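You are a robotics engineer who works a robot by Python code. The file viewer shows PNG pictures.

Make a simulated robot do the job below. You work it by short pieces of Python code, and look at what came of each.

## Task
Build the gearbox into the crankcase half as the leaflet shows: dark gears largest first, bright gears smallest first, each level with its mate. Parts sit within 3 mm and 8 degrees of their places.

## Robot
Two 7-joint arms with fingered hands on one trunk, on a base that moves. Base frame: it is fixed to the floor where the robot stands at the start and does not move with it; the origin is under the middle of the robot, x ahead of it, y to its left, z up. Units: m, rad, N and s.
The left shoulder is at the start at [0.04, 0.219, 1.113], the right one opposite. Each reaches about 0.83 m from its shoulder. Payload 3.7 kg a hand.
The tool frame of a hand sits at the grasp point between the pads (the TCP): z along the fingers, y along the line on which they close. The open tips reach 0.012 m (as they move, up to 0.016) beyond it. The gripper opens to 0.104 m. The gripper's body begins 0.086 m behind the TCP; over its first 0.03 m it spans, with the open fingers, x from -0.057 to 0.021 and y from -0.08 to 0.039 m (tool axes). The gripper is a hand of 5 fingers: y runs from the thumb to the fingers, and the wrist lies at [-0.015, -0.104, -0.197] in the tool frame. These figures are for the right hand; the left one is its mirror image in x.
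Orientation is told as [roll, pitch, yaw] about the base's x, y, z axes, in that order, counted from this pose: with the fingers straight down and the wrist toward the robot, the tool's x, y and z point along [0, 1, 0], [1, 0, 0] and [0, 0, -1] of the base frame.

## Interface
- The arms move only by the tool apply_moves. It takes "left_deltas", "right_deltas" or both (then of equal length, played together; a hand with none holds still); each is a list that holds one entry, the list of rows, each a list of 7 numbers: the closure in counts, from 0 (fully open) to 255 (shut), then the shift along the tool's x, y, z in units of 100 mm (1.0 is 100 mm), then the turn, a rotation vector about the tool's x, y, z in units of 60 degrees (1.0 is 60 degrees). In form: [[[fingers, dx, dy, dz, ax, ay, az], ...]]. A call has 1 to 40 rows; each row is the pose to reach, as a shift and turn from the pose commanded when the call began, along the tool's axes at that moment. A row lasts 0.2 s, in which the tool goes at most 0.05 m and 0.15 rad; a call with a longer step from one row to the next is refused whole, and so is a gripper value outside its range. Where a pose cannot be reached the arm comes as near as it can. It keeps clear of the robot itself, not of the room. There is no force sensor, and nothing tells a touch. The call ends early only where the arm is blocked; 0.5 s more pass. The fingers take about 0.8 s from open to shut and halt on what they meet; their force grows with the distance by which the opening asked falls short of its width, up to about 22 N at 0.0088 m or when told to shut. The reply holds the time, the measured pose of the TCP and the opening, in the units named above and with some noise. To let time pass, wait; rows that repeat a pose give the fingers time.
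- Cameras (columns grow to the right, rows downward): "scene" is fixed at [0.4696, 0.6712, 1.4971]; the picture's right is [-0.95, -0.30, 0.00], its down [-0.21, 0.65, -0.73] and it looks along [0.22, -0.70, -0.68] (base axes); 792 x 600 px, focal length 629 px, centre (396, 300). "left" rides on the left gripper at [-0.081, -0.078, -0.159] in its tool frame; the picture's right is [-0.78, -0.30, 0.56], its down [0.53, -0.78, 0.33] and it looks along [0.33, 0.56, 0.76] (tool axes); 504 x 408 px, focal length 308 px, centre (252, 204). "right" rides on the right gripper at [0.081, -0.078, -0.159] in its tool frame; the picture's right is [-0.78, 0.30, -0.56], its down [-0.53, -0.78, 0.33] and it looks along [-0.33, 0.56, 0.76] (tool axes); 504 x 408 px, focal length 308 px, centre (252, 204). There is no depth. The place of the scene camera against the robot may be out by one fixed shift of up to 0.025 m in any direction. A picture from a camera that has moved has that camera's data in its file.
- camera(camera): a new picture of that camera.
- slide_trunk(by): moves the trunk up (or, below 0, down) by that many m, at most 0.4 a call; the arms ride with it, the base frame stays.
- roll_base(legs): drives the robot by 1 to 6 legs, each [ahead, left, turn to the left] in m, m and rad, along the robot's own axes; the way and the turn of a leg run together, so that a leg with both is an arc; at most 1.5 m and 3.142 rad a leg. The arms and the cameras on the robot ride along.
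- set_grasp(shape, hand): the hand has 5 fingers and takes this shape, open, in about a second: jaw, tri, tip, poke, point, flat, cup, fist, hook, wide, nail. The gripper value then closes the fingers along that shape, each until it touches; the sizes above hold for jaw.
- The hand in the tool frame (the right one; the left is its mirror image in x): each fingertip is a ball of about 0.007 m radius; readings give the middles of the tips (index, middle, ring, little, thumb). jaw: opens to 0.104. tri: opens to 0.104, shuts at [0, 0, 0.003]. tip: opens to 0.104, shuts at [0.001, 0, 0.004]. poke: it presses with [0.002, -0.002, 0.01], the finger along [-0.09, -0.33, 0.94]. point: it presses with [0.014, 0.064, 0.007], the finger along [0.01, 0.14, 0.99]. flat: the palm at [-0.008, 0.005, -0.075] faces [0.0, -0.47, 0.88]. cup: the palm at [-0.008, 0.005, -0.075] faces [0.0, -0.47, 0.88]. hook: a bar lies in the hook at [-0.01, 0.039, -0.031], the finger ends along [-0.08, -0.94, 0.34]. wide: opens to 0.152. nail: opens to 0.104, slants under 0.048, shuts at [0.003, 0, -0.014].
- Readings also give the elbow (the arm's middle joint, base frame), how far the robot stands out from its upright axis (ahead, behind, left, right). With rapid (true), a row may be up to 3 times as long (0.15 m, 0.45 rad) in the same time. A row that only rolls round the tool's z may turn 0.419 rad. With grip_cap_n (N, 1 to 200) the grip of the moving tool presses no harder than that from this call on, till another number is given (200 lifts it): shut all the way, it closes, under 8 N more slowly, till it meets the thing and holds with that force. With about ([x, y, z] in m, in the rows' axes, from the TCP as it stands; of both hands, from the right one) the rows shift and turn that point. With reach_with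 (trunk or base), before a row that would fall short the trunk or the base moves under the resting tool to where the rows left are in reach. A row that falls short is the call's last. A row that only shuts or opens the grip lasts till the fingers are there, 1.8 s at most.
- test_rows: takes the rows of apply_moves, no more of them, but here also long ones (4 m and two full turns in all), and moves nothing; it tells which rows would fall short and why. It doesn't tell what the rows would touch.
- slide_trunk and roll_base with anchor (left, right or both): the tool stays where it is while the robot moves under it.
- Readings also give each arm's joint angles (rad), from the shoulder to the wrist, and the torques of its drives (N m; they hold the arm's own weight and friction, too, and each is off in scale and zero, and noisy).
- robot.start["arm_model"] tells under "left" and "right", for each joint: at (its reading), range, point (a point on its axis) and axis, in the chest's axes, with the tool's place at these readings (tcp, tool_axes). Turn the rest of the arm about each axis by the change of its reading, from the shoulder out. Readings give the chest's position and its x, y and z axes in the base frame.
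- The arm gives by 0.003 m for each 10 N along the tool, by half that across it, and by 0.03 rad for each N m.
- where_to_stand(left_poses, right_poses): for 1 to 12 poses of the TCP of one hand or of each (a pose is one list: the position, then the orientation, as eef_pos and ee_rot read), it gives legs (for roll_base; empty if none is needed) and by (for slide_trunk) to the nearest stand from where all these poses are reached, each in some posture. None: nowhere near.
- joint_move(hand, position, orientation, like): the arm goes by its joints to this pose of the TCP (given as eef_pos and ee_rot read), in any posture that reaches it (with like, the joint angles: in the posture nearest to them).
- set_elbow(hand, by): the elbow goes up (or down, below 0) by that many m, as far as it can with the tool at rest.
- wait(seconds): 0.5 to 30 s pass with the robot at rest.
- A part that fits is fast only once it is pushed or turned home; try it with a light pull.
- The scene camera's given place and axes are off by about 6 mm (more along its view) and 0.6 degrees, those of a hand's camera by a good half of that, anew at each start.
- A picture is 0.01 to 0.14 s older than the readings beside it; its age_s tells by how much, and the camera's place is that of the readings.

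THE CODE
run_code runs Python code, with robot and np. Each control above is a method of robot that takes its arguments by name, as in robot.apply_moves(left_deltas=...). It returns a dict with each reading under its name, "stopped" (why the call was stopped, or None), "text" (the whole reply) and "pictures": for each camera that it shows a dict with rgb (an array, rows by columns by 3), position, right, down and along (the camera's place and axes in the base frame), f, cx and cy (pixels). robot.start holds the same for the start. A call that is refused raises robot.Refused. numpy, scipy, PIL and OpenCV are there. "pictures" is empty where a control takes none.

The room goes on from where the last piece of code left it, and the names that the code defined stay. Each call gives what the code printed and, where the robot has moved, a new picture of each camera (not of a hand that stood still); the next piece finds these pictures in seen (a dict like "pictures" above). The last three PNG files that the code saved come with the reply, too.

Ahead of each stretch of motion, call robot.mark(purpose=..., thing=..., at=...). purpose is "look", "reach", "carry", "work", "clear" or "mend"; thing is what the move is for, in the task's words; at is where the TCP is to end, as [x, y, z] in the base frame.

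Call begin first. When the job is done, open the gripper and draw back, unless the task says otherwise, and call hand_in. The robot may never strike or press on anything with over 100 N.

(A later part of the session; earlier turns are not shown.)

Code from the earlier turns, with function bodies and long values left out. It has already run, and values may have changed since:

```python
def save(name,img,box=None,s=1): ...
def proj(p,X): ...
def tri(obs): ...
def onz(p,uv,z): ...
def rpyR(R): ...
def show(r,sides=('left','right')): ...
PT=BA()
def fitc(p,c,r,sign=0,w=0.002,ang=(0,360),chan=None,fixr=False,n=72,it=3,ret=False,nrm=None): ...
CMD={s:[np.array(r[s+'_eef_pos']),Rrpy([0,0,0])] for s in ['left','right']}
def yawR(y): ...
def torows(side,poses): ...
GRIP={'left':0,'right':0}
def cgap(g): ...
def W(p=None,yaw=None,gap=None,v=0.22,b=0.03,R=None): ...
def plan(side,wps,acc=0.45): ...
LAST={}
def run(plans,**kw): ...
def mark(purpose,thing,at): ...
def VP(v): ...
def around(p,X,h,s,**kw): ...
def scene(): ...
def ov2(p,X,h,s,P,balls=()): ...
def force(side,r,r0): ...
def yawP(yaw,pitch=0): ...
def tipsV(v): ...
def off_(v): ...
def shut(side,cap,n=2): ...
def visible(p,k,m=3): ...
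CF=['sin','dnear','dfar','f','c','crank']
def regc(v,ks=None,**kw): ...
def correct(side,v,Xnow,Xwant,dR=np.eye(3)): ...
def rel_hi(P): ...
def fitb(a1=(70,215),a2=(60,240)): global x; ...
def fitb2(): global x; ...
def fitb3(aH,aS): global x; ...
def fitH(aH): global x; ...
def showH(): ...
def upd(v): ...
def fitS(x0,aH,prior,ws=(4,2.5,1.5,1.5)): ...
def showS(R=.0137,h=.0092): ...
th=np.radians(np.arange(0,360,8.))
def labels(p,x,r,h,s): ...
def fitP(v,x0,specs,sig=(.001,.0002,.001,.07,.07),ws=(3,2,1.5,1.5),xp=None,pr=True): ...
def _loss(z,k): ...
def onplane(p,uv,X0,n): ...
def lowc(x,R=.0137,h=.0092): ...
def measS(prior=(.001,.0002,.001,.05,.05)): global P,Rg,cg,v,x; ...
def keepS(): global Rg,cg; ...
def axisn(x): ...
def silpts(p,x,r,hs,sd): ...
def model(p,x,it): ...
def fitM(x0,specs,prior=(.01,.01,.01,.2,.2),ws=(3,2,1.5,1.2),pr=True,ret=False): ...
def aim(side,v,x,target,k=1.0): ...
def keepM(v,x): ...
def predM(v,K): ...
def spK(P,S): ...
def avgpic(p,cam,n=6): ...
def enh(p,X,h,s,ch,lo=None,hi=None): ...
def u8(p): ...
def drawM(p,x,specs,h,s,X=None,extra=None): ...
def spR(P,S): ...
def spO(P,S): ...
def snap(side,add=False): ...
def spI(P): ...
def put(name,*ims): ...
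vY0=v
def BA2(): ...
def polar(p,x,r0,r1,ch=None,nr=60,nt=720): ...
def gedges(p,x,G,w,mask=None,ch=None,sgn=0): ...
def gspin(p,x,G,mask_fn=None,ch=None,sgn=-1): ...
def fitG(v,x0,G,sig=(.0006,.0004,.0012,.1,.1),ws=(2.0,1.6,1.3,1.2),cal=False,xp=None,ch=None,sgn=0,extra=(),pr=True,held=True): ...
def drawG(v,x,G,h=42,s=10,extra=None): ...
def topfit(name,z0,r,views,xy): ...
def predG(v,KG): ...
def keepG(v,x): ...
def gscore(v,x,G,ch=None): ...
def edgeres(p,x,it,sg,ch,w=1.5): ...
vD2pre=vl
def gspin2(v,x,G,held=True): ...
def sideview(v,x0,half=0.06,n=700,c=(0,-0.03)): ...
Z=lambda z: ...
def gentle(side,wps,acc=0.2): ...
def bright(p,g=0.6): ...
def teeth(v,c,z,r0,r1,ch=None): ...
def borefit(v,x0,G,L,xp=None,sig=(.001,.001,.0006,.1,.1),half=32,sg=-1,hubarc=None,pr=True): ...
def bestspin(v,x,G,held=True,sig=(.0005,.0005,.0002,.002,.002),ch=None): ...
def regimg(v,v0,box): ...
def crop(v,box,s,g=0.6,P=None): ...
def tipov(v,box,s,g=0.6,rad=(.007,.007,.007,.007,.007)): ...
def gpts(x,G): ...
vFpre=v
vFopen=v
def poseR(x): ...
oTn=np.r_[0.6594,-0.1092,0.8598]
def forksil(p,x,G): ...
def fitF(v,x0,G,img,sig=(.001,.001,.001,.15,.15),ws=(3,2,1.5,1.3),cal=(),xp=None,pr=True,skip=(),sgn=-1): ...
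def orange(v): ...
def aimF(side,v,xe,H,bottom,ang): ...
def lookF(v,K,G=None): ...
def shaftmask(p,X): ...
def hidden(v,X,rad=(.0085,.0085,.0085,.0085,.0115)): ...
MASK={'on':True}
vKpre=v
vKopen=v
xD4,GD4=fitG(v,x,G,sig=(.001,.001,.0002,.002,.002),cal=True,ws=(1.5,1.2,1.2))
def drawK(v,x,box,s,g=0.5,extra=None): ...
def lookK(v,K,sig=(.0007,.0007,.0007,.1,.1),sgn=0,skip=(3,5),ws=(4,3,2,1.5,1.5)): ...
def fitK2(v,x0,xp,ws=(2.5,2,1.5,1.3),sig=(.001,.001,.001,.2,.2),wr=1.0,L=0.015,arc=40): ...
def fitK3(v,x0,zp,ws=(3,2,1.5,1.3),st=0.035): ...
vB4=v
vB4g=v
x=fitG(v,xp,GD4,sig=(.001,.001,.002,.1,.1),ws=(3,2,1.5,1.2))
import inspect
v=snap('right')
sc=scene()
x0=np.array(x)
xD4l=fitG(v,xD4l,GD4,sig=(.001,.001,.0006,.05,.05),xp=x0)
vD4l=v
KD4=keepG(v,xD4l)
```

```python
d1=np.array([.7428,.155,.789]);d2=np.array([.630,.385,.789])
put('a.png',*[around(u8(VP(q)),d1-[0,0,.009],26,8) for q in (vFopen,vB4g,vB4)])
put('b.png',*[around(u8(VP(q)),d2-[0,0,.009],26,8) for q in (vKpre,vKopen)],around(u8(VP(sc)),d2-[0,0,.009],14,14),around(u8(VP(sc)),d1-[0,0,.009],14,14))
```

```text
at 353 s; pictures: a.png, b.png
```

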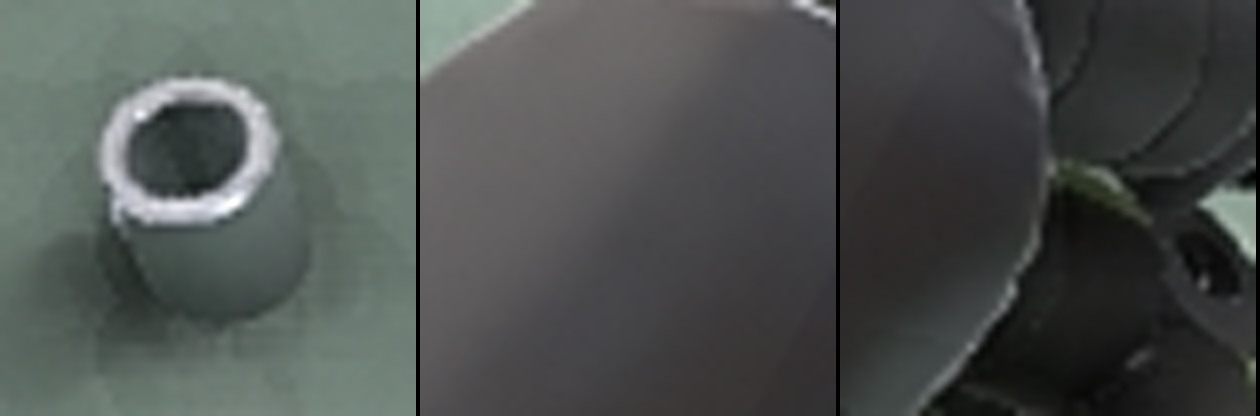

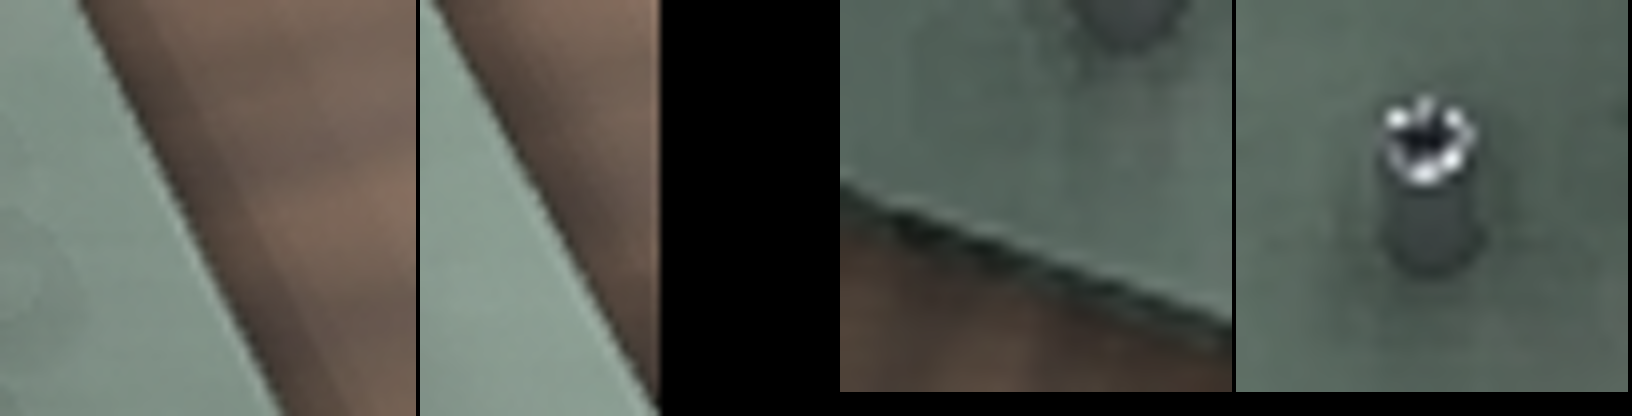

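```python
d2=onz(VP(sc),np.array([537/1.5,785/1.5]),.789);print(d2*1000)
put('b.png',*[around(u8(VP(q)),d2-[0,0,.009],26,8) for q in (vKpre,vKopen)],around(u8(VP(sc)),d2-[0,0,.009],14,14))
for nm,q,c in [('d1',vFopen,d1),('d1',vFpre,d1),('d1',vY0,d1),('d1',vD2pre,d1),('d2',vKpre,d2),('d2',vKopen,d2)]:
    P=VP(q)
    o=fitc(P,c,.0049,-1,.0018);print(nm,(o[0]*1000).round(2),'d %.2f e %.2f'%(o[1]*2000,o[2]),end=' | ')
    o=fitc(P,o[0],.0033,1,.001);print((o[0]*1000).round(2),'d %.2f e %.2f'%(o[1]*2000,o[2]))
```

```text
[629.69485332 364.22544892 789.        ]
d1 [742.51 155.11 789.  ] d 9.75 e 0.06 | [742.53 155.07 789.  ] d 6.71 e 0.08
d1 [742.68 155.28 789.  ] d 9.70 e 0.11 | [742.61 155.13 789.  ] d 6.80 e 0.09
d1 [742.77 155.02 789.  ] d 9.60 e 0.16 | [742.8  155.08 789.  ] d 6.63 e 0.04
d1 [741.24 155.87 789.  ] d 9.50 e 0.17 | [741.4  155.91 789.  ] d 6.55 e 0.12
d2 [629.08 361.83 789.  ] d 7.89 e 0.19 | [628.63 360.49 789.  ] d 6.71 e 0.08
d2 [630.03 363.82 789.  ] d 10.64 e 0.40 | [630.03 363.88 789.  ] d 8.51 e 0.24
at 353 s; pictures: b.png
```

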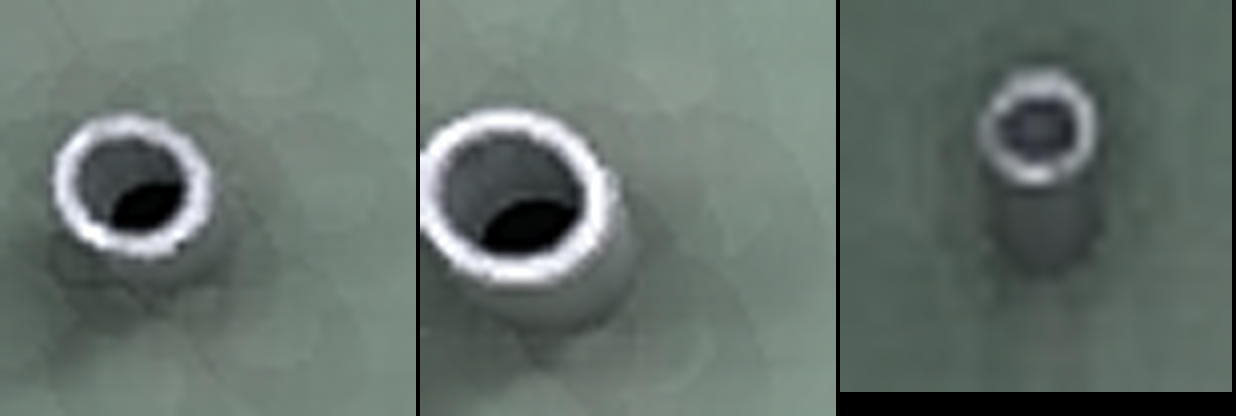

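```python
def cropuv(P,X,h,s,q): 
    u=proj(P,X).round();return (u-h)+np.array(q)/s
c=d2-[0,0,.009]
obs=[(VP(vKpre),cropuv(VP(vKpre),c,26,8,(132,185))),(VP(vKopen),cropuv(VP(vKopen),c,26,8,(514-420,196))),(VP(sc),cropuv(VP(sc),c,14,14,(1038-840,127)))]
X,res=tri(obs);print(X*1000,res)
ob=[]
for q in (vKpre,vKopen,sc):
    P=VP(q);o=fitc(P,onz(P,obs[len(ob)][1],X[2]),.0049,-1,.001);print((o[0]*1000).round(2),'d %.2f e %.2f'%(o[1]*2000,o[2]));ob.append((P,proj(P,o[0])))
X,res=tri(ob);print(X*1000,res);d2=X
def cyl(c,r,h): return np.vstack([c+r*np.c_[np.cos(th),np.sin(th),0*th],c+r*np.c_[np.cos(th),np.sin(th),0*th]-[0,0,h]])
put('a.png',ov2(u8(VP(vKpre)),d2,22,10,cyl(d2,.0049,d2[2]-.77105)),ov2(u8(VP(vKopen)),d2,22,10,cyl(d2,.0049,d2[2]-.77105)),ov2(u8(VP(vFopen)),d1,22,10,cyl(d1,.0049,d1[2]-.77105)))
print(vKpre['dp'],vKopen['dp'])
```

```text
[629.29007307 360.57299552 787.27197636] [array([0.9, 1.6]), array([ 3., -0.]), array([ 1.3, -0.7])]
[628.34 360.41 787.27] d 9.45 e 0.08
[628.83 359.27 787.27] d 9.32 e 0.04
[630.38 361.98 787.27] d 9.88 e 0.08
[629.19596091 360.45470969 786.94226951] [array([0.8, 1.6]), array([3.3, 0.1]), array([ 1.4, -0.7])]
[0. 0. 0. 0. 0. 0.] [0. 0. 0. 0. 0. 0.]
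at 353 s; pictures: a.png
```

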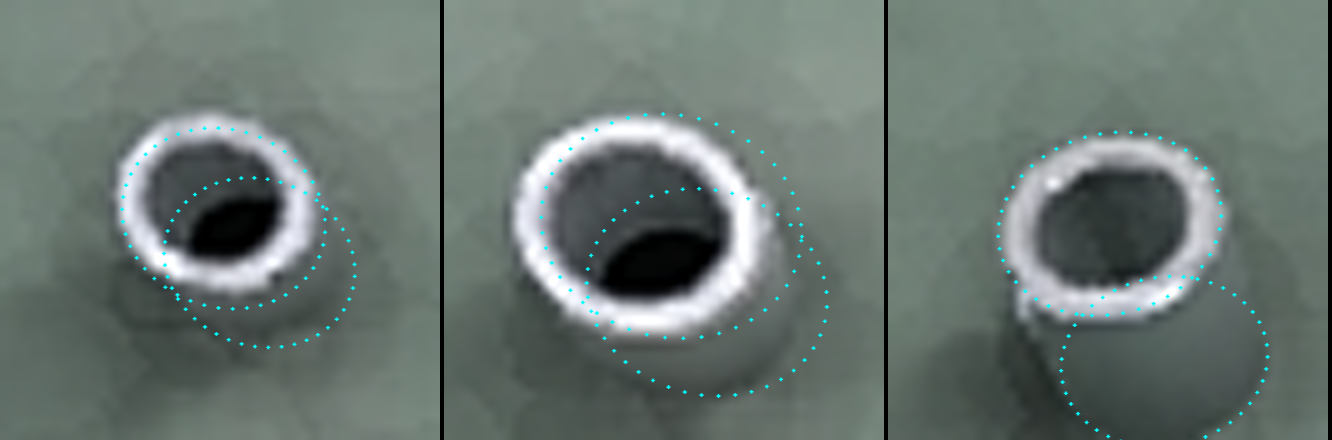

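```python
RR=yawP(55,-1)
loc=vD4l['R2'].T@(xD4l[:3]-vD4l['t2'])      # gear top centre in tool
tgt=np.array(oTn)+[0,0,.003+GD4['t']]
pR=tgt-RR@loc+np.array([.0015,-.0003,.0004])
print(pR*1000)
p0=CMD['right'][0]
wR=[W([p0[0]-.002,p0[1],.858],b=.02),W([.742,-.31,.888],R=yawP(-8,-1),b=.04),W([pR[0]+.004,pR[1]-.008,.888],R=RR,b=.015),W([pR[0],pR[1],.872],b=.008,v=.1),W(pR,v=.05)]
RL=yawR(-55)
pL=np.r_[d1[:2],.794]-RL@np.array([-.0015,.001,0])+np.array([-.0013,.002,.001])
wL=[W([.725,.085,.892],b=.05,R=yawR(-52),gap=.028),W([pL[0],pL[1],.83],R=RL,gap=.02,b=.02),W(pL,v=.08)]
pr,pl=plan('right',wR,acc=.3),plan('left',wL)
print(len(pr),len(pl),[round(np.linalg.norm(pr[i][0]-pl[min(i,len(pl)-1)][0]),2) for i in range(len(pr))])
t=robot.test_rows(right_deltas=[torows('right',pr)],left_deltas=[torows('left',pl+[pl[-1]]*(len(pr)-len(pl)))]);print(t['text'][:600])
```

```text
[ 660.72817364 -109.46213336  853.66361707]
20 10 [np.float64(0.35), np.float64(0.36), np.float64(0.39), np.float64(0.41), np.float64(0.42), np.float64(0.44), np.float64(0.45), np.float64(0.45), np.float64(0.44), np.float64(0.42), np.float64(0.4), np.float64(0.38), np.float64(0.37), np.float64(0.35), np.float64(0.33), np.float64(0.31), np.float64(0.3), np.float64(0.29), np.float64(0.29), np.float64(0.29)]
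every row is in reach
left fingertips at the last pose, as now bent (base frame): [[0.756, 0.135, 0.81], [0.746, 0.169, 0.843], [0.758, 0.18, 0.852], [0.765, 0.188, 0.858], [0.723, 0.184, 0.811]]
right fingertips at the last pose, as now bent (base frame): [[0.67, -0.09, 0.868], [0.665, -0.117, 0.911], [0.678, -0.128, 0.918], [0.687, -0.136, 0.924], [0.646, -0.129, 0.867]]
at 353 s; pictures: scene
```

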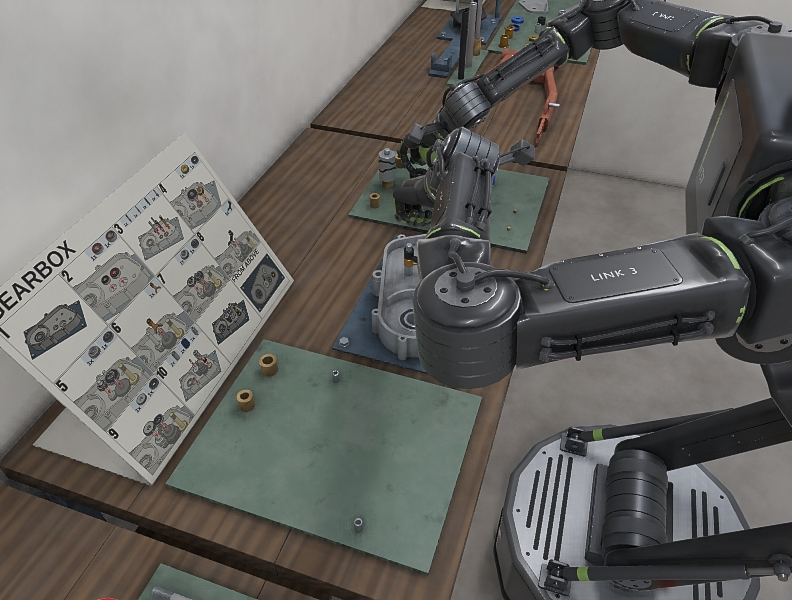

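```python
mark('carry','smallest dark gear',pR)
r=run({'right':pr,'left':pl})
v=snap('right');v['p']=avgpic(v['p'],'right');regc(v,['dnear','f','crank','c','e','d'])
xp=predG(v,KD4);print('pred',(xp[:3]*1000).round(2),np.degrees(xp[3:5]).round(1))
MASK['on']=False
x=fitG(v,xp,GD4,sig=(.0006,.0004,.0006,.05,.05))
print('bottom-target',((x[:3]-axisn(x)*GD4['t']-oTn)*1000).round(2))
ring=lambda c,r_: np.array(c)+r_*np.c_[np.cos(th),np.sin(th),0*th]
put('a.png',drawG(v,x,GD4,extra=ring(oTn,.008)),around(u8(bright(VP(v),.6)),x[:3],42,10))
```

```text
right t 357.6 rows 20 pos [ 659.8 -109.   855.3] err [-0.9  0.5  1.6] rot [ 0.1 -1.  54.8] gap 0.03 q [ 1.64  0.7  -1.91  1.95  1.21 -0.66  0.48]
   tips [[1.6, 22.2, -13.8], [-8.1, -3.6, -57.1], [-25.0, -5.1, -65.2], [-37.7, -5.9, -69.3], [2.1, -24.3, -15.0]]
left t 357.6 rows 20 pos [741.9 160.  794.8] err [-0.3  1.3 -0.2] rot [ -0.2  -0.1 -54.8] gap 0.0195 q [ 1.27  0.91 -1.55  1.5   1.71 -0.75 -0.52]
   tips [[-2.7, 17.4, -13.4], [9.0, -4.4, -46.8], [25.5, -7.1, -56.1], [35.6, -7.6, -62.2], [-2.3, -18.6, -14.1]]
right tcp(cam) [ 661.82 -109.46  853.86] -cmd [ 1.09 -0.    0.19] rot [ 0.15 -0.96 54.74]
reg ['dnear', 'f', 'crank', 'c', 'e', 'd'] res px [-0.04 -0.13 -0.18 -0.12 -0.02 -0.03  0.06  0.07  0.38  0.15 -0.09  0.02] 
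  tcp [ 661.86 -108.94  854.06] -cmd [1.13 0.52 0.39] [ 0.17 -0.97 54.74]
pred [ 662.07 -109.02  872.89] [-0.8  2. ]
c [ 662.12 -108.8   873.01] tilt [0.7 4. ] spin 88.6 moved in tool [ 0.09  0.2  -0.12] res ['-0.04/0.25/9', '-0.04/0.22/16', '0.14/0.19/27', '0.18/0.43/35']
bottom-target [2.07 0.51 3.93]
at 358 s; pictures: scene, right, left, a.png
```

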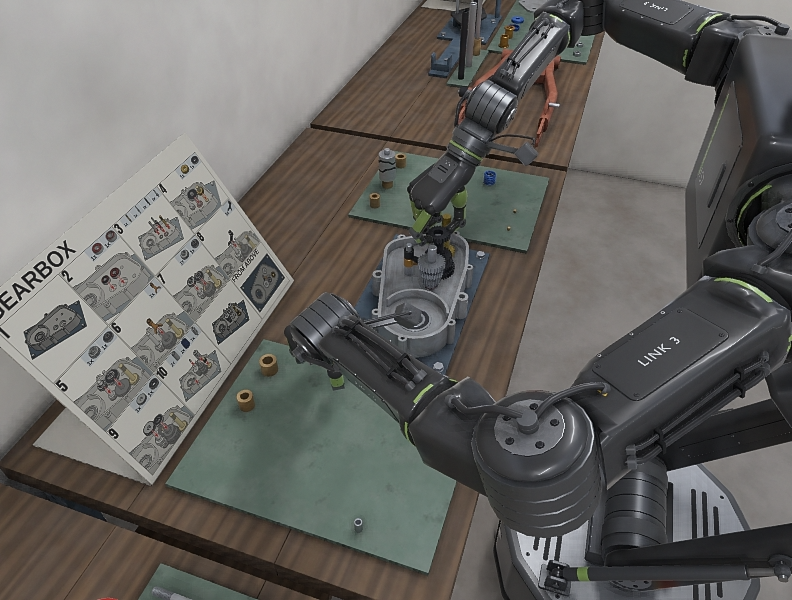

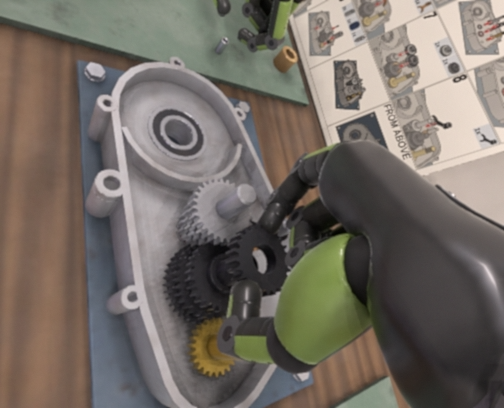

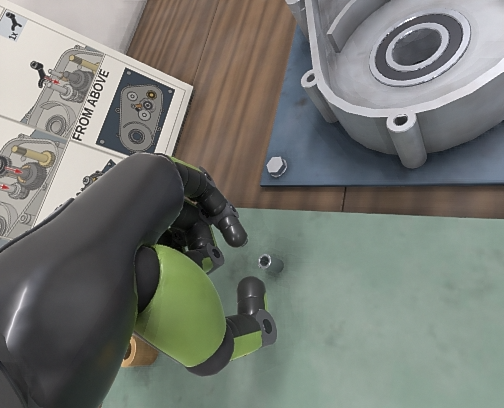

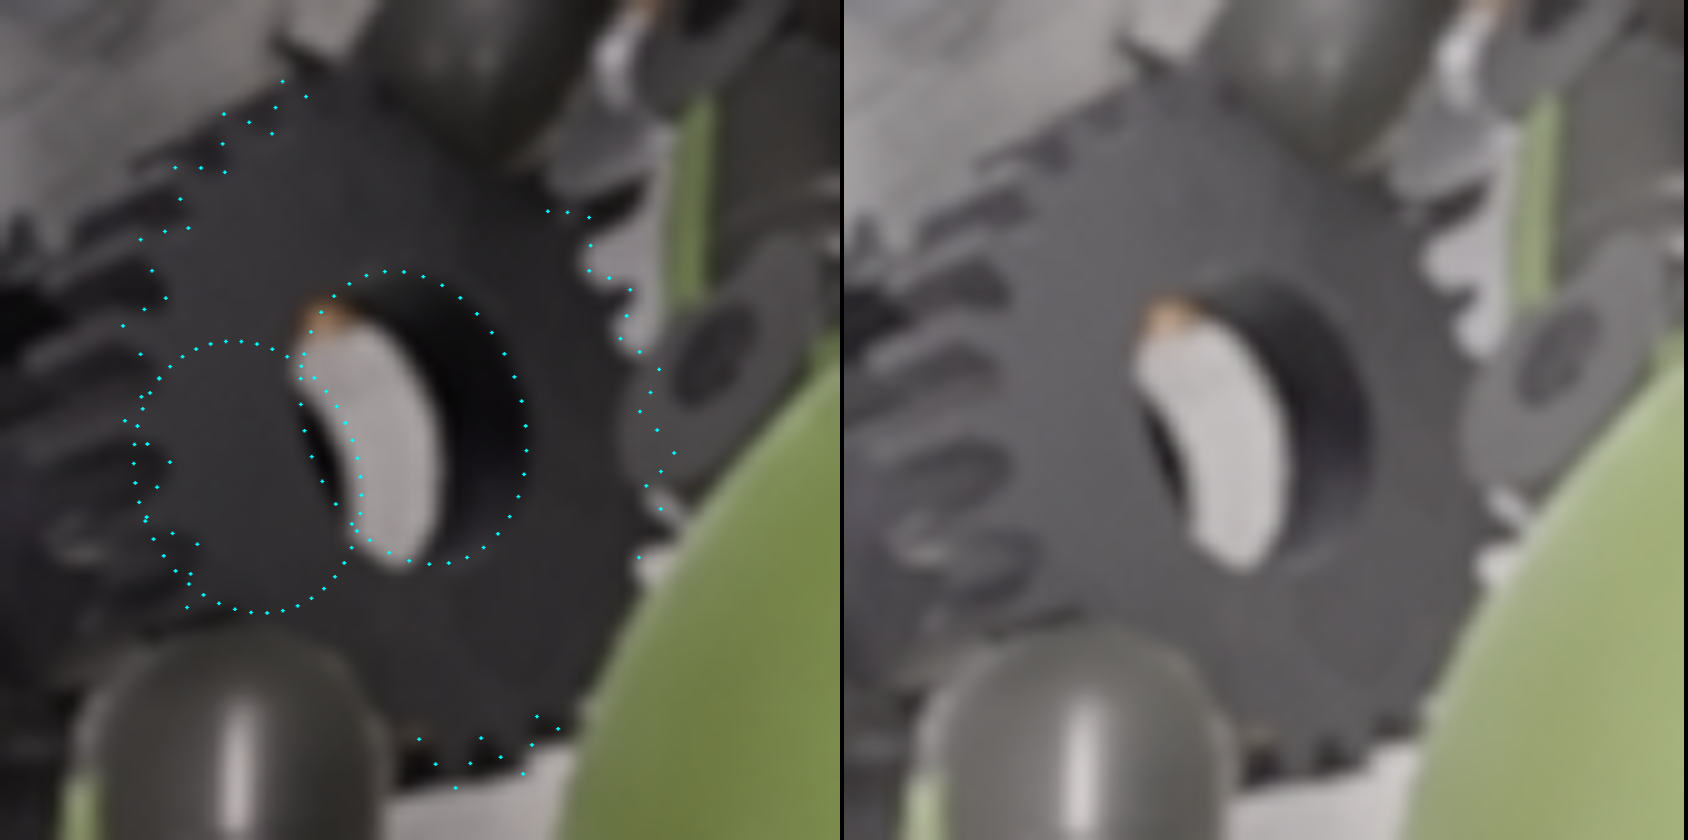

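```python
vD4h=v
bx=(222,216,300,304)
put('a.png',crop(vD4l,bx,9,.5,gpts(xD4l,GD4)[0]),crop(v,bx,9,.5,gpts(xp,GD4)[0]))
vl=snap('left');vl['p']=avgpic(vl['p'],'left');regc(vl,['e','f','crank'])
P=VP(vl)
for z in (.787,.788,.789):
    o=fitc(P,onz(P,np.array([265,261]),z),.0049,-1,.001);print((o[0]*1000).round(2),'d %.2f e %.2f'%(o[1]*2000,o[2]))
ob=[(P,proj(P,o[0]))]
for q in (vFopen,vFpre,vY0):
    o=fitc(VP(q),d1,.0049,-1,.001);ob.append((VP(q),proj(VP(q),o[0])))
o=fitc(VP(v),onz(VP(v),np.array([224,41]),.789),.0049,-1,.002);print(o)
X,res=tri(ob);print(X*1000,res)
put('b.png',ov2(u8(P),X-[0,0,.008],22,16,cyl(X,.0049,X[2]-.77105)),tipov(vl,(205,195,305,325),6,rad=(.006,.006,.006,.006,.0075)))
```

```text
left tcp(cam) [742.39 160.   795.36] -cmd [0.23 1.33 0.36] rot [ -0.21  -0.09 -54.97]
reg ['e', 'f', 'crank'] res px [ 0.26 -0.   -0.15 -0.12 -0.09  0.15] 
  tcp [741.76 161.19 795.3 ] -cmd [-0.39  2.51  0.3 ] [-8.000e-02 -5.000e-02 -5.485e+01]
[743.82 155.24 787.  ] d 9.55 e 0.08
[743.16 155.36 788.  ] d 9.50 e 0.08
[742.5  155.48 789.  ] d 9.44 e 0.08
(array([0.74017894, 0.15264087, 0.789     ]), np.float64(0.0024972691215979182), np.float64(0.10238157646880078))
[742.47448379 155.27707543 789.24293924] [array([-0.1, -0.4]), array([-0.3,  0.1]), array([0.2, 0.1]), array([-0.1,  0.2])]
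at 358 s; pictures: a.png, b.png
```

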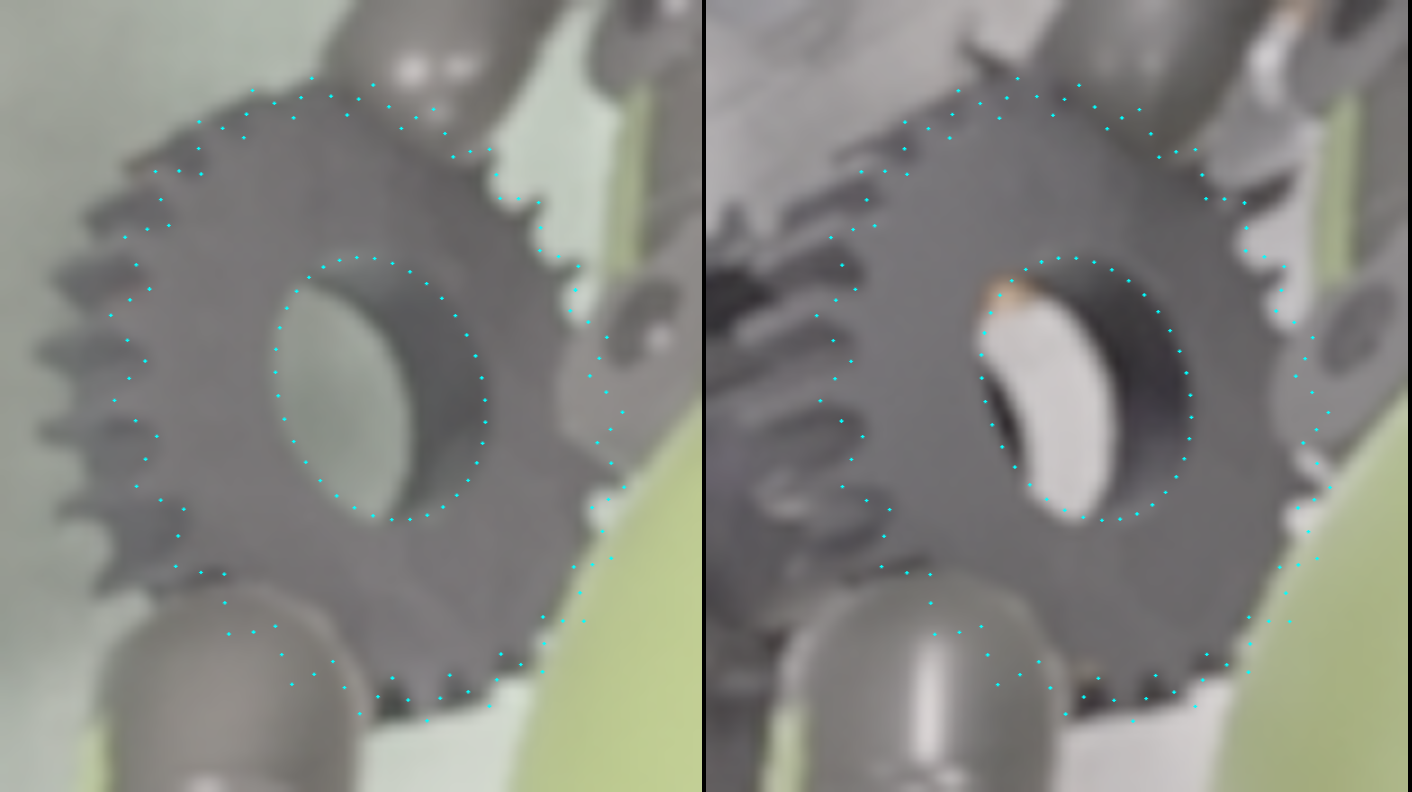

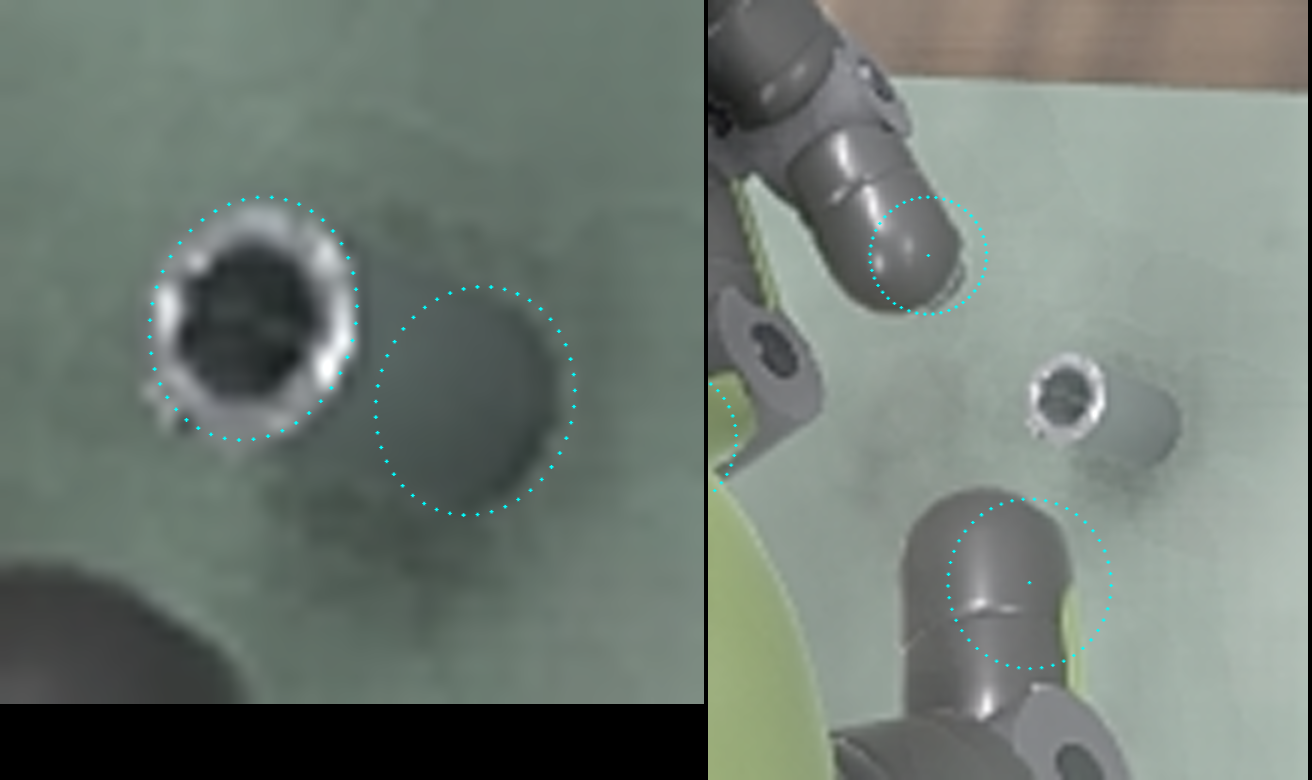

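```python
d1=X.copy();vd1h=vl
bot=xp[:3]-axisn(xp)*GD4['t']
dR_=np.array(oTn)+[0,0,.0012]-bot;dR_[:2]*=0.9
pR=CMD['right'][0]+dR_
pL,_=correct('left',vl,vl['t2']+vl['R2']@np.array([-.0013,.0007,-.0217]),d1)
print(dR_*1000,pL*1000)
mark('carry','smallest dark gear',pR)
pl=plan('left',[W([pL[0],pL[1],.785],v=.05,b=.005),W(pL,v=.04)],acc=.2)
pr=gentle('right',[W(pR,v=.01)],acc=.05)
r=run({'right':pr,'left':pl})
v=snap('right');v['p']=avgpic(v['p'],'right');regc(v,['dnear','f','crank','c','e','d'])
xp=predG(v,KD4);print('bottom-target',((xp[:3]-axisn(xp)*GD4['t']-oTn)*1000).round(2))
vl=snap('left');vl['p']=avgpic(vl['p'],'left');regc(vl,['e','f','crank'])
P=VP(vl);o=fitc(P,d1,.0049,-1,.0015);print(o,'dowel in tool',(vl['R2'].T@(o[0]-vl['t2'])*1000).round(2))
put('a.png',crop(v,bx,9,.5,np.vstack([gpts(xp,GD4)[0],ring(oTn,.008)])),crop(vl,(205,215,295,315),8,.6,np.array([d1-[0,0,h] for h in np.arange(0,.018,.002)])))
```

```text
[-2.1116548  -0.05022914 -2.59420549] [743.51425648 154.05704019 767.23931071]
right t 358.9 rows 4 pos [ 659.  -108.6  851.8] err [0.4 0.9 0.7] rot [ 0.1 -1.  54.8] gap 0.03 q [ 1.63  0.7  -1.91  1.96  1.2  -0.66  0.48]
   tips [[1.6, 22.2, -13.8], [-8.1, -3.6, -57.1], [-25.0, -5.1, -65.2], [-37.7, -5.9, -69.3], [2.1, -24.3, -15.0]]
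left t 358.9 rows 4 pos [741.6 156.1 766.7] err [-1.9  2.  -0.5] rot [ -0.2  -0.1 -54.8] gap 0.0195 q [ 1.21  0.88 -1.55  1.46  1.7  -0.7  -0.54]
   tips [[-2.7, 17.4, -13.4], [9.0, -4.4, -46.8], [25.5, -7.1, -56.1], [35.6, -7.6, -62.2], [-2.3, -18.6, -14.1]]
right tcp(cam) [ 660.68 -109.24  851.87] -cmd [2.06 0.27 0.8 ] rot [ 0.13 -0.95 54.64]
reg ['dnear', 'f', 'crank', 'c', 'e', 'd'] res px [ 0.18 -0.17 -0.22 -0.14  0.09 -0.01 -0.12  0.22 -0.24 -0.04  0.23  0.09] 
  tcp [ 660.88 -109.05  852.11] -cmd [2.27 0.47 1.04] [ 0.11 -0.95 54.81]
bottom-target [ 1.37 -0.04  1.85]
left tcp(cam) [741.64 155.95 768.08] -cmd [-1.88  1.89  0.84] rot [ -0.23  -0.12 -54.84]
reg ['e', 'f'] res px [-0.02  0.06  0.02 -0.06] 
  tcp [742.08 156.56 767.82] -cmd [-1.43  2.5   0.58] [ -0.17  -0.12 -54.9 ]
(array([0.74261564, 0.15547186, 0.78924294]), np.float64(0.004981404884627041), np.float64(0.08872710081616425)) dowel in tool [ -0.25   1.24 -21.42]
at 359 s; pictures: scene, left, a.png
```

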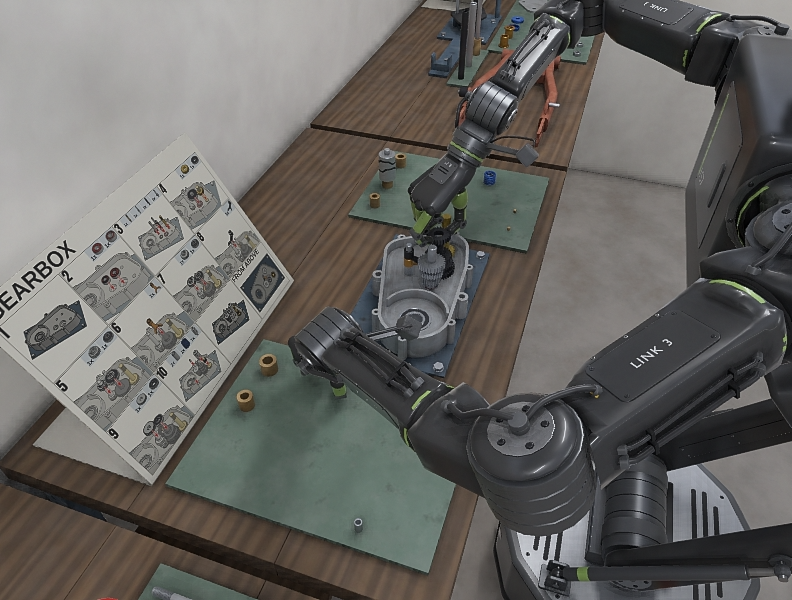

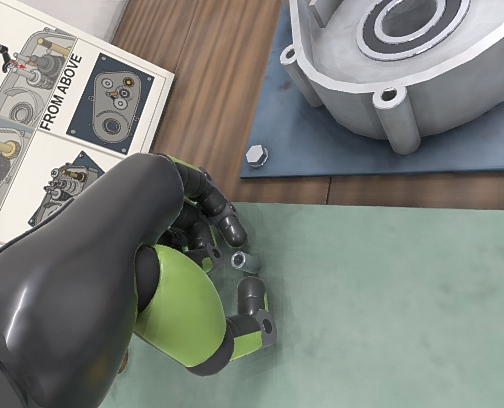

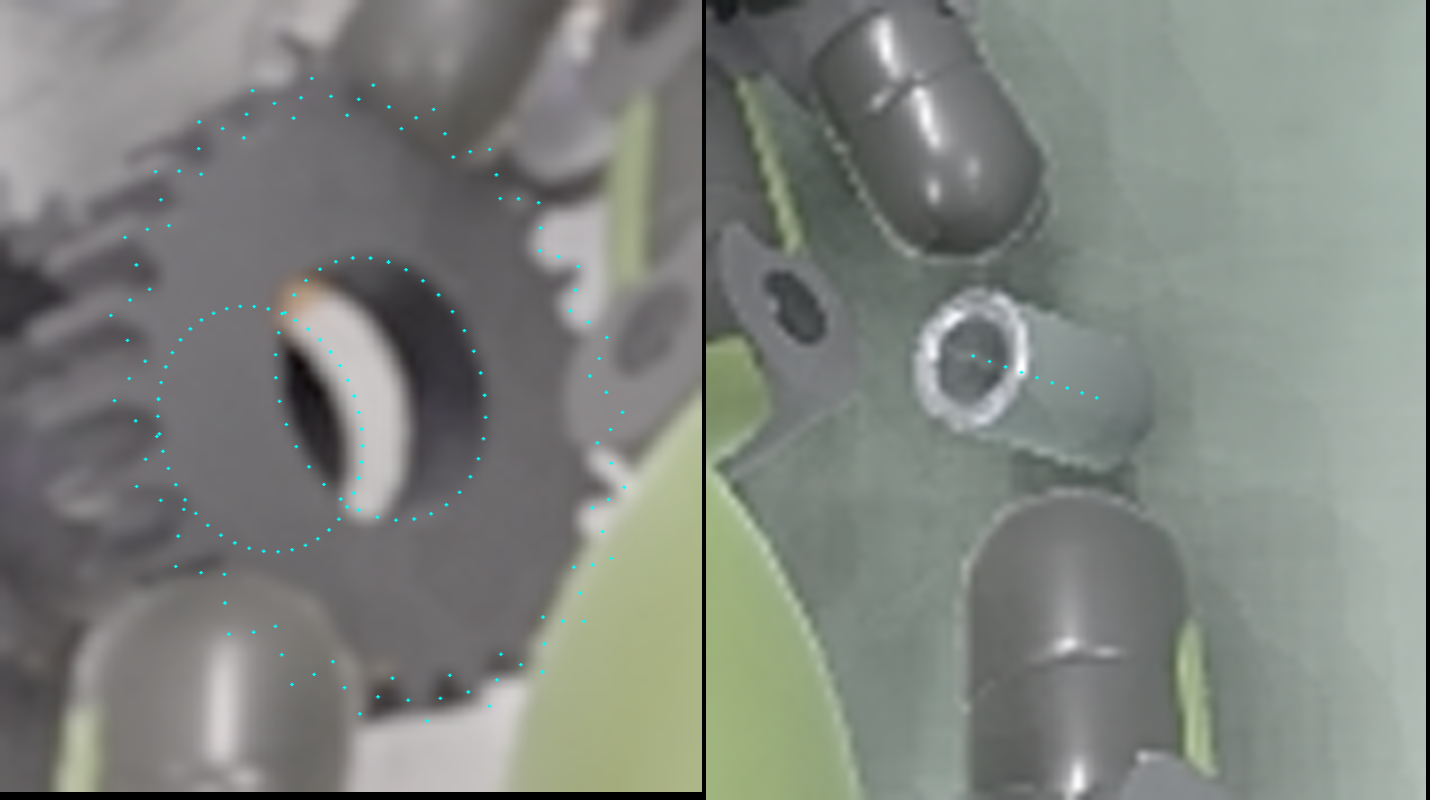

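```python
free=LAST['r'];vd1o=vl
p0=CMD['right'][0];pA=p0+[-.0013,0,-.0006];pB=pA+[0,0,-.0115]
mark('carry','smallest dark gear',pB)
pr=gentle('right',[W(pA,v=.004,b=.0003),W(pB,v=.012)],acc=.05)
pl=gentle('left',[W(CMD['left'][0]+CMD['left'][1]@np.array([.001,.0003,0]),v=.005)])
r=run({'right':pr,'left':pl})
print('F',force('right',r,free).round(1))
v=snap('right');v['p']=avgpic(v['p'],'right');regc(v,['dnear','f','crank','c','e','d'])
xp=predG(v,KD4);print('bottom-target',((xp[:3]-axisn(xp)*GD4['t']-oTn)*1000).round(2))
vl=snap('left');vl['p']=avgpic(vl['p'],'left');regc(vl,['e','f'])
P=VP(vl);o=fitc(P,d1,.0049,-1,.0015);print(o,'dowel in tool',(vl['R2'].T@(o[0]-vl['t2'])*1000).round(2))
put('a.png',crop(v,bx,9,.5,np.vstack([gpts(xp,GD4)[0],ring(oTn,.008)])),crop(vl,(205,215,295,315),8,.6,np.array([d1-[0,0,h] for h in np.arange(0,.018,.002)])))
```

```text
right t 360.6 rows 7 pos [ 657.9 -109.7  839.6] err [ 0.6 -0.2  0.6] rot [ 0.1 -1.  54.8] gap 0.0298 q [ 1.6   0.7  -1.91  1.95  1.16 -0.65  0.5 ]
   tips [[1.6, 22.2, -13.8], [-8.1, -3.6, -57.1], [-25.0, -5.1, -65.2], [-37.7, -5.9, -69.3], [2.1, -24.3, -15.0]]
left t 360.6 rows 7 pos [743.7 154.9 768.7] err [-0.8  0.5  1.5] rot [ -0.2  -0.1 -54.8] gap 0.0195 q [ 1.21  0.88 -1.55  1.45  1.7  -0.71 -0.55]
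   tips [[-2.7, 17.4, -13.4], [9.0, -4.4, -46.8], [25.5, -7.1, -56.1], [35.6, -7.6, -62.2], [-2.3, -18.6, -14.1]]
F [-0.2 -0.8  0.9]
right tcp(cam) [ 658.32 -109.48  839.37] -cmd [1.   0.03 0.4 ] rot [ 0.14 -0.96 54.8 ]
reg ['dnear', 'f', 'crank', 'c', 'e', 'd'] res px [-0.04 -0.05 -0.23 -0.02 -0.06 -0.09  0.1   0.06  0.38  0.18 -0.04 -0.06] 
  tcp [ 659.81 -109.59  839.67] -cmd [ 2.49 -0.08  0.7 ] [ 0.11 -0.93 54.73]
bottom-target [  0.31  -0.57 -10.58]
left tcp(cam) [744.08 156.23 767.48] -cmd [-0.43  1.85  0.24] rot [ -0.28  -0.1  -54.88]
reg ['e', 'f'] res px [ 0.03  0.04 -0.03 -0.05] 
  tcp [743.48 156.4  767.69] -cmd [-1.02  2.01  0.45] [ -0.29  -0.13 -54.93]
(array([0.74246737, 0.15539966, 0.78924294]), np.float64(0.004923997028691485), np.float64(0.08621120487098963)) dowel in tool [ -1.51   0.28 -21.54]
at 361 s; pictures: scene, right, a.png
```

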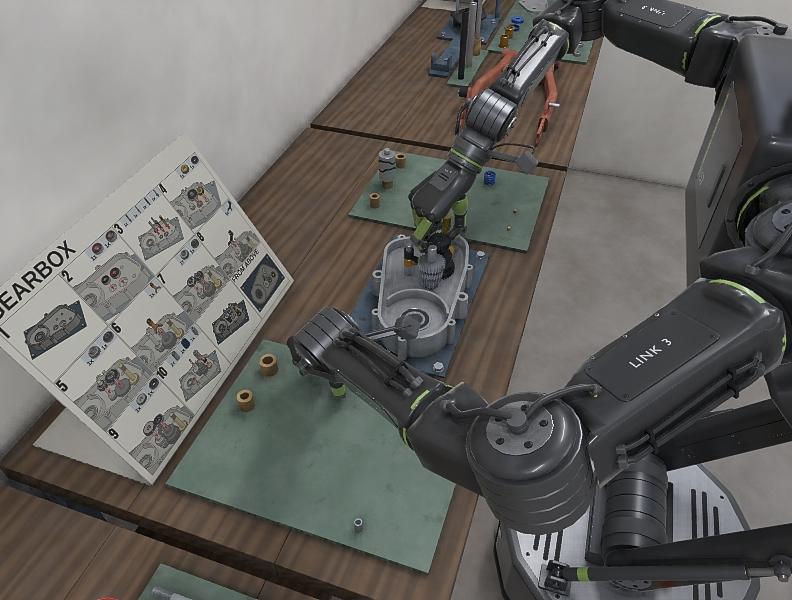

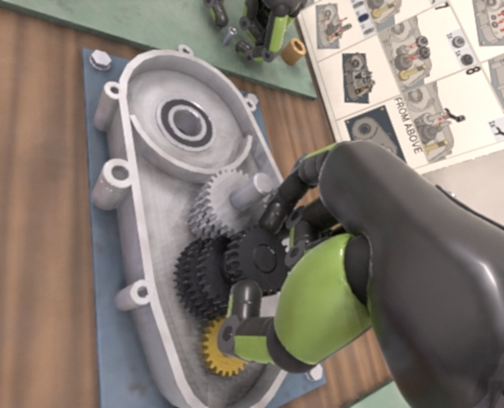

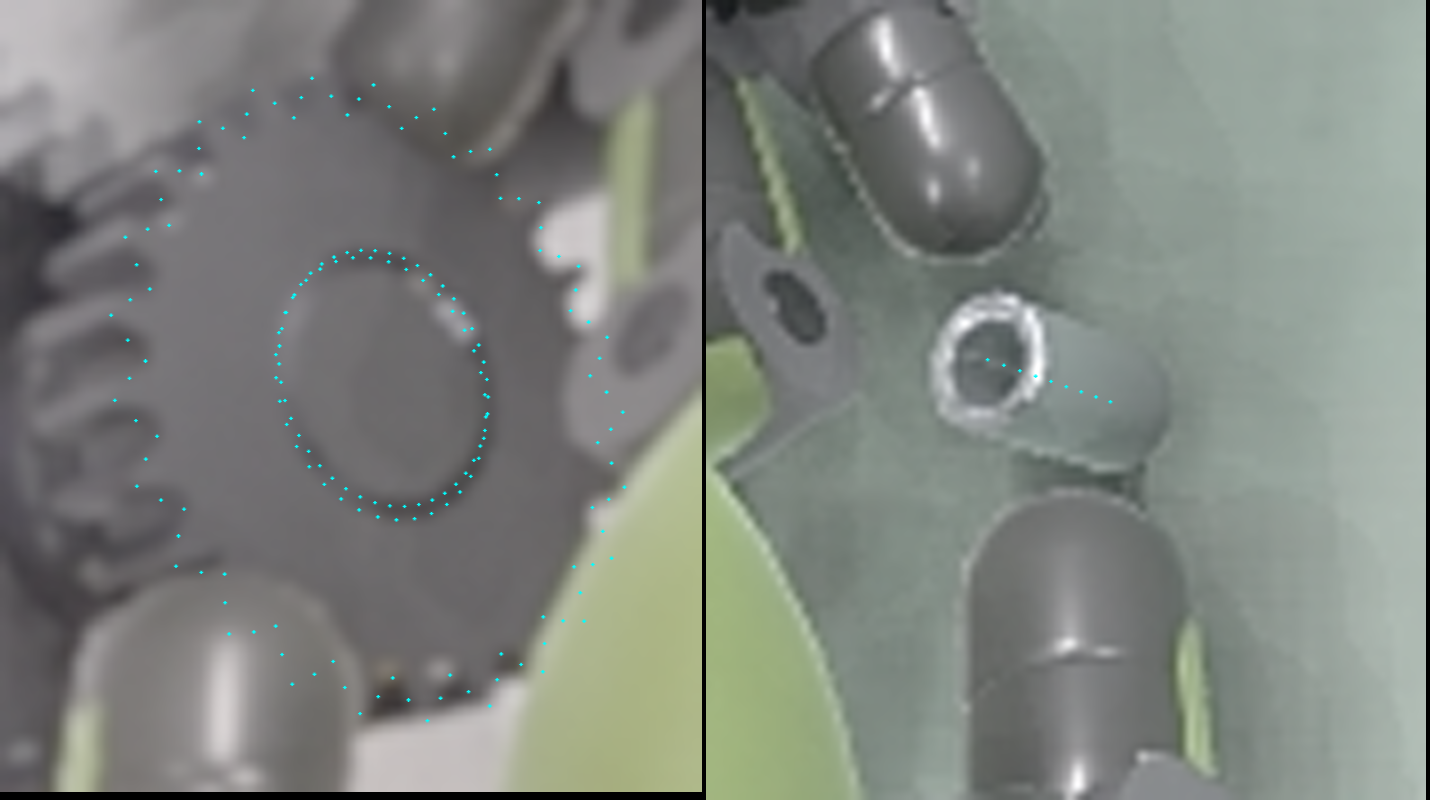

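```python
mark('clear','smallest dark gear',CMD['right'][0])
vd1o=vl
r=run({'right':[(CMD['right'][0],CMD['right'][1],cgap(.042))]*2,'left':[(CMD['left'][0],CMD['left'][1],255)]*2},grip_cap_n=5)
v=snap('right');v['p']=avgpic(v['p'],'right');regc(v,['dnear','f','crank','c','e','d'])
vl=snap('left');vl['p']=avgpic(vl['p'],'left');regc(vl,['e','f'])
P=VP(vl);o=fitc(P,d1,.0049,-1,.002);print(o,'dowel in tool',(vl['R2'].T@(o[0]-vl['t2'])*1000).round(2))
xs_=np.r_[oTn[:2],.8453,0,0,xp[5]]
put('a.png',crop(v,(190,205,300,315),7,.5,np.vstack([gpts(xs_,GD4)[0],ring(oTn,.008)])),crop(vl,(205,215,295,315),8,.6,np.array([d1-[0,0,h] for h in np.arange(0,.018,.002)])))
```

```text
right t 362.1 rows 2 pos [ 658.  -109.5  839.7] err [0.7 0.  0.7] rot [ 0.1 -1.  54.8] gap 0.0418 q [ 1.6   0.7  -1.91  1.95  1.16 -0.65  0.5 ]
   tips [[0.9, 28.0, -14.1], [-7.6, -4.2, -47.7], [-24.7, -6.8, -54.9], [-35.8, -7.6, -62.0], [1.3, -29.0, -13.6]]
left t 362.1 rows 2 pos [743.7 154.9 768.7] err [-0.8  0.5  1.5] rot [ -0.2  -0.1 -54.8] gap 0.0055 q [ 1.21  0.88 -1.55  1.45  1.7  -0.71 -0.55]
   tips [[-3.4, 8.4, -13.6], [9.1, -3.6, -52.6], [24.9, -6.9, -60.9], [35.9, -8.2, -65.6], [-3.2, -11.6, -16.8]]
right tcp(cam) [ 658.38 -109.34  839.41] -cmd [1.06 0.17 0.44] rot [ 0.12 -0.97 54.81]
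reg ['dnear', 'f', 'crank', 'c', 'e', 'd'] res px [ 0.06 -0.06 -0.21  0.01 -0.02 -0.05  0.05  0.04  0.26  0.1  -0.1  -0.04] 
  tcp [ 659.9  -109.33  839.62] -cmd [2.59 0.18 0.65] [ 0.1  -0.96 54.74]
left tcp(cam) [744.09 156.22 767.49] -cmd [-0.42  1.83  0.25] rot [ -0.28  -0.11 -54.88]
reg ['e', 'f'] res px [ 0.04  0.05 -0.04 -0.05] 
  tcp [743.43 156.47 767.76] -cmd [-1.07  2.08  0.52] [ -0.28  -0.13 -54.93]
(array([0.74198454, 0.15547053, 0.78924294]), np.float64(0.004469175116557504), np.float64(0.15014280881174744)) dowel in tool [ -1.87   0.03 -21.47]
at 362 s; pictures: scene, right, left, a.png
```

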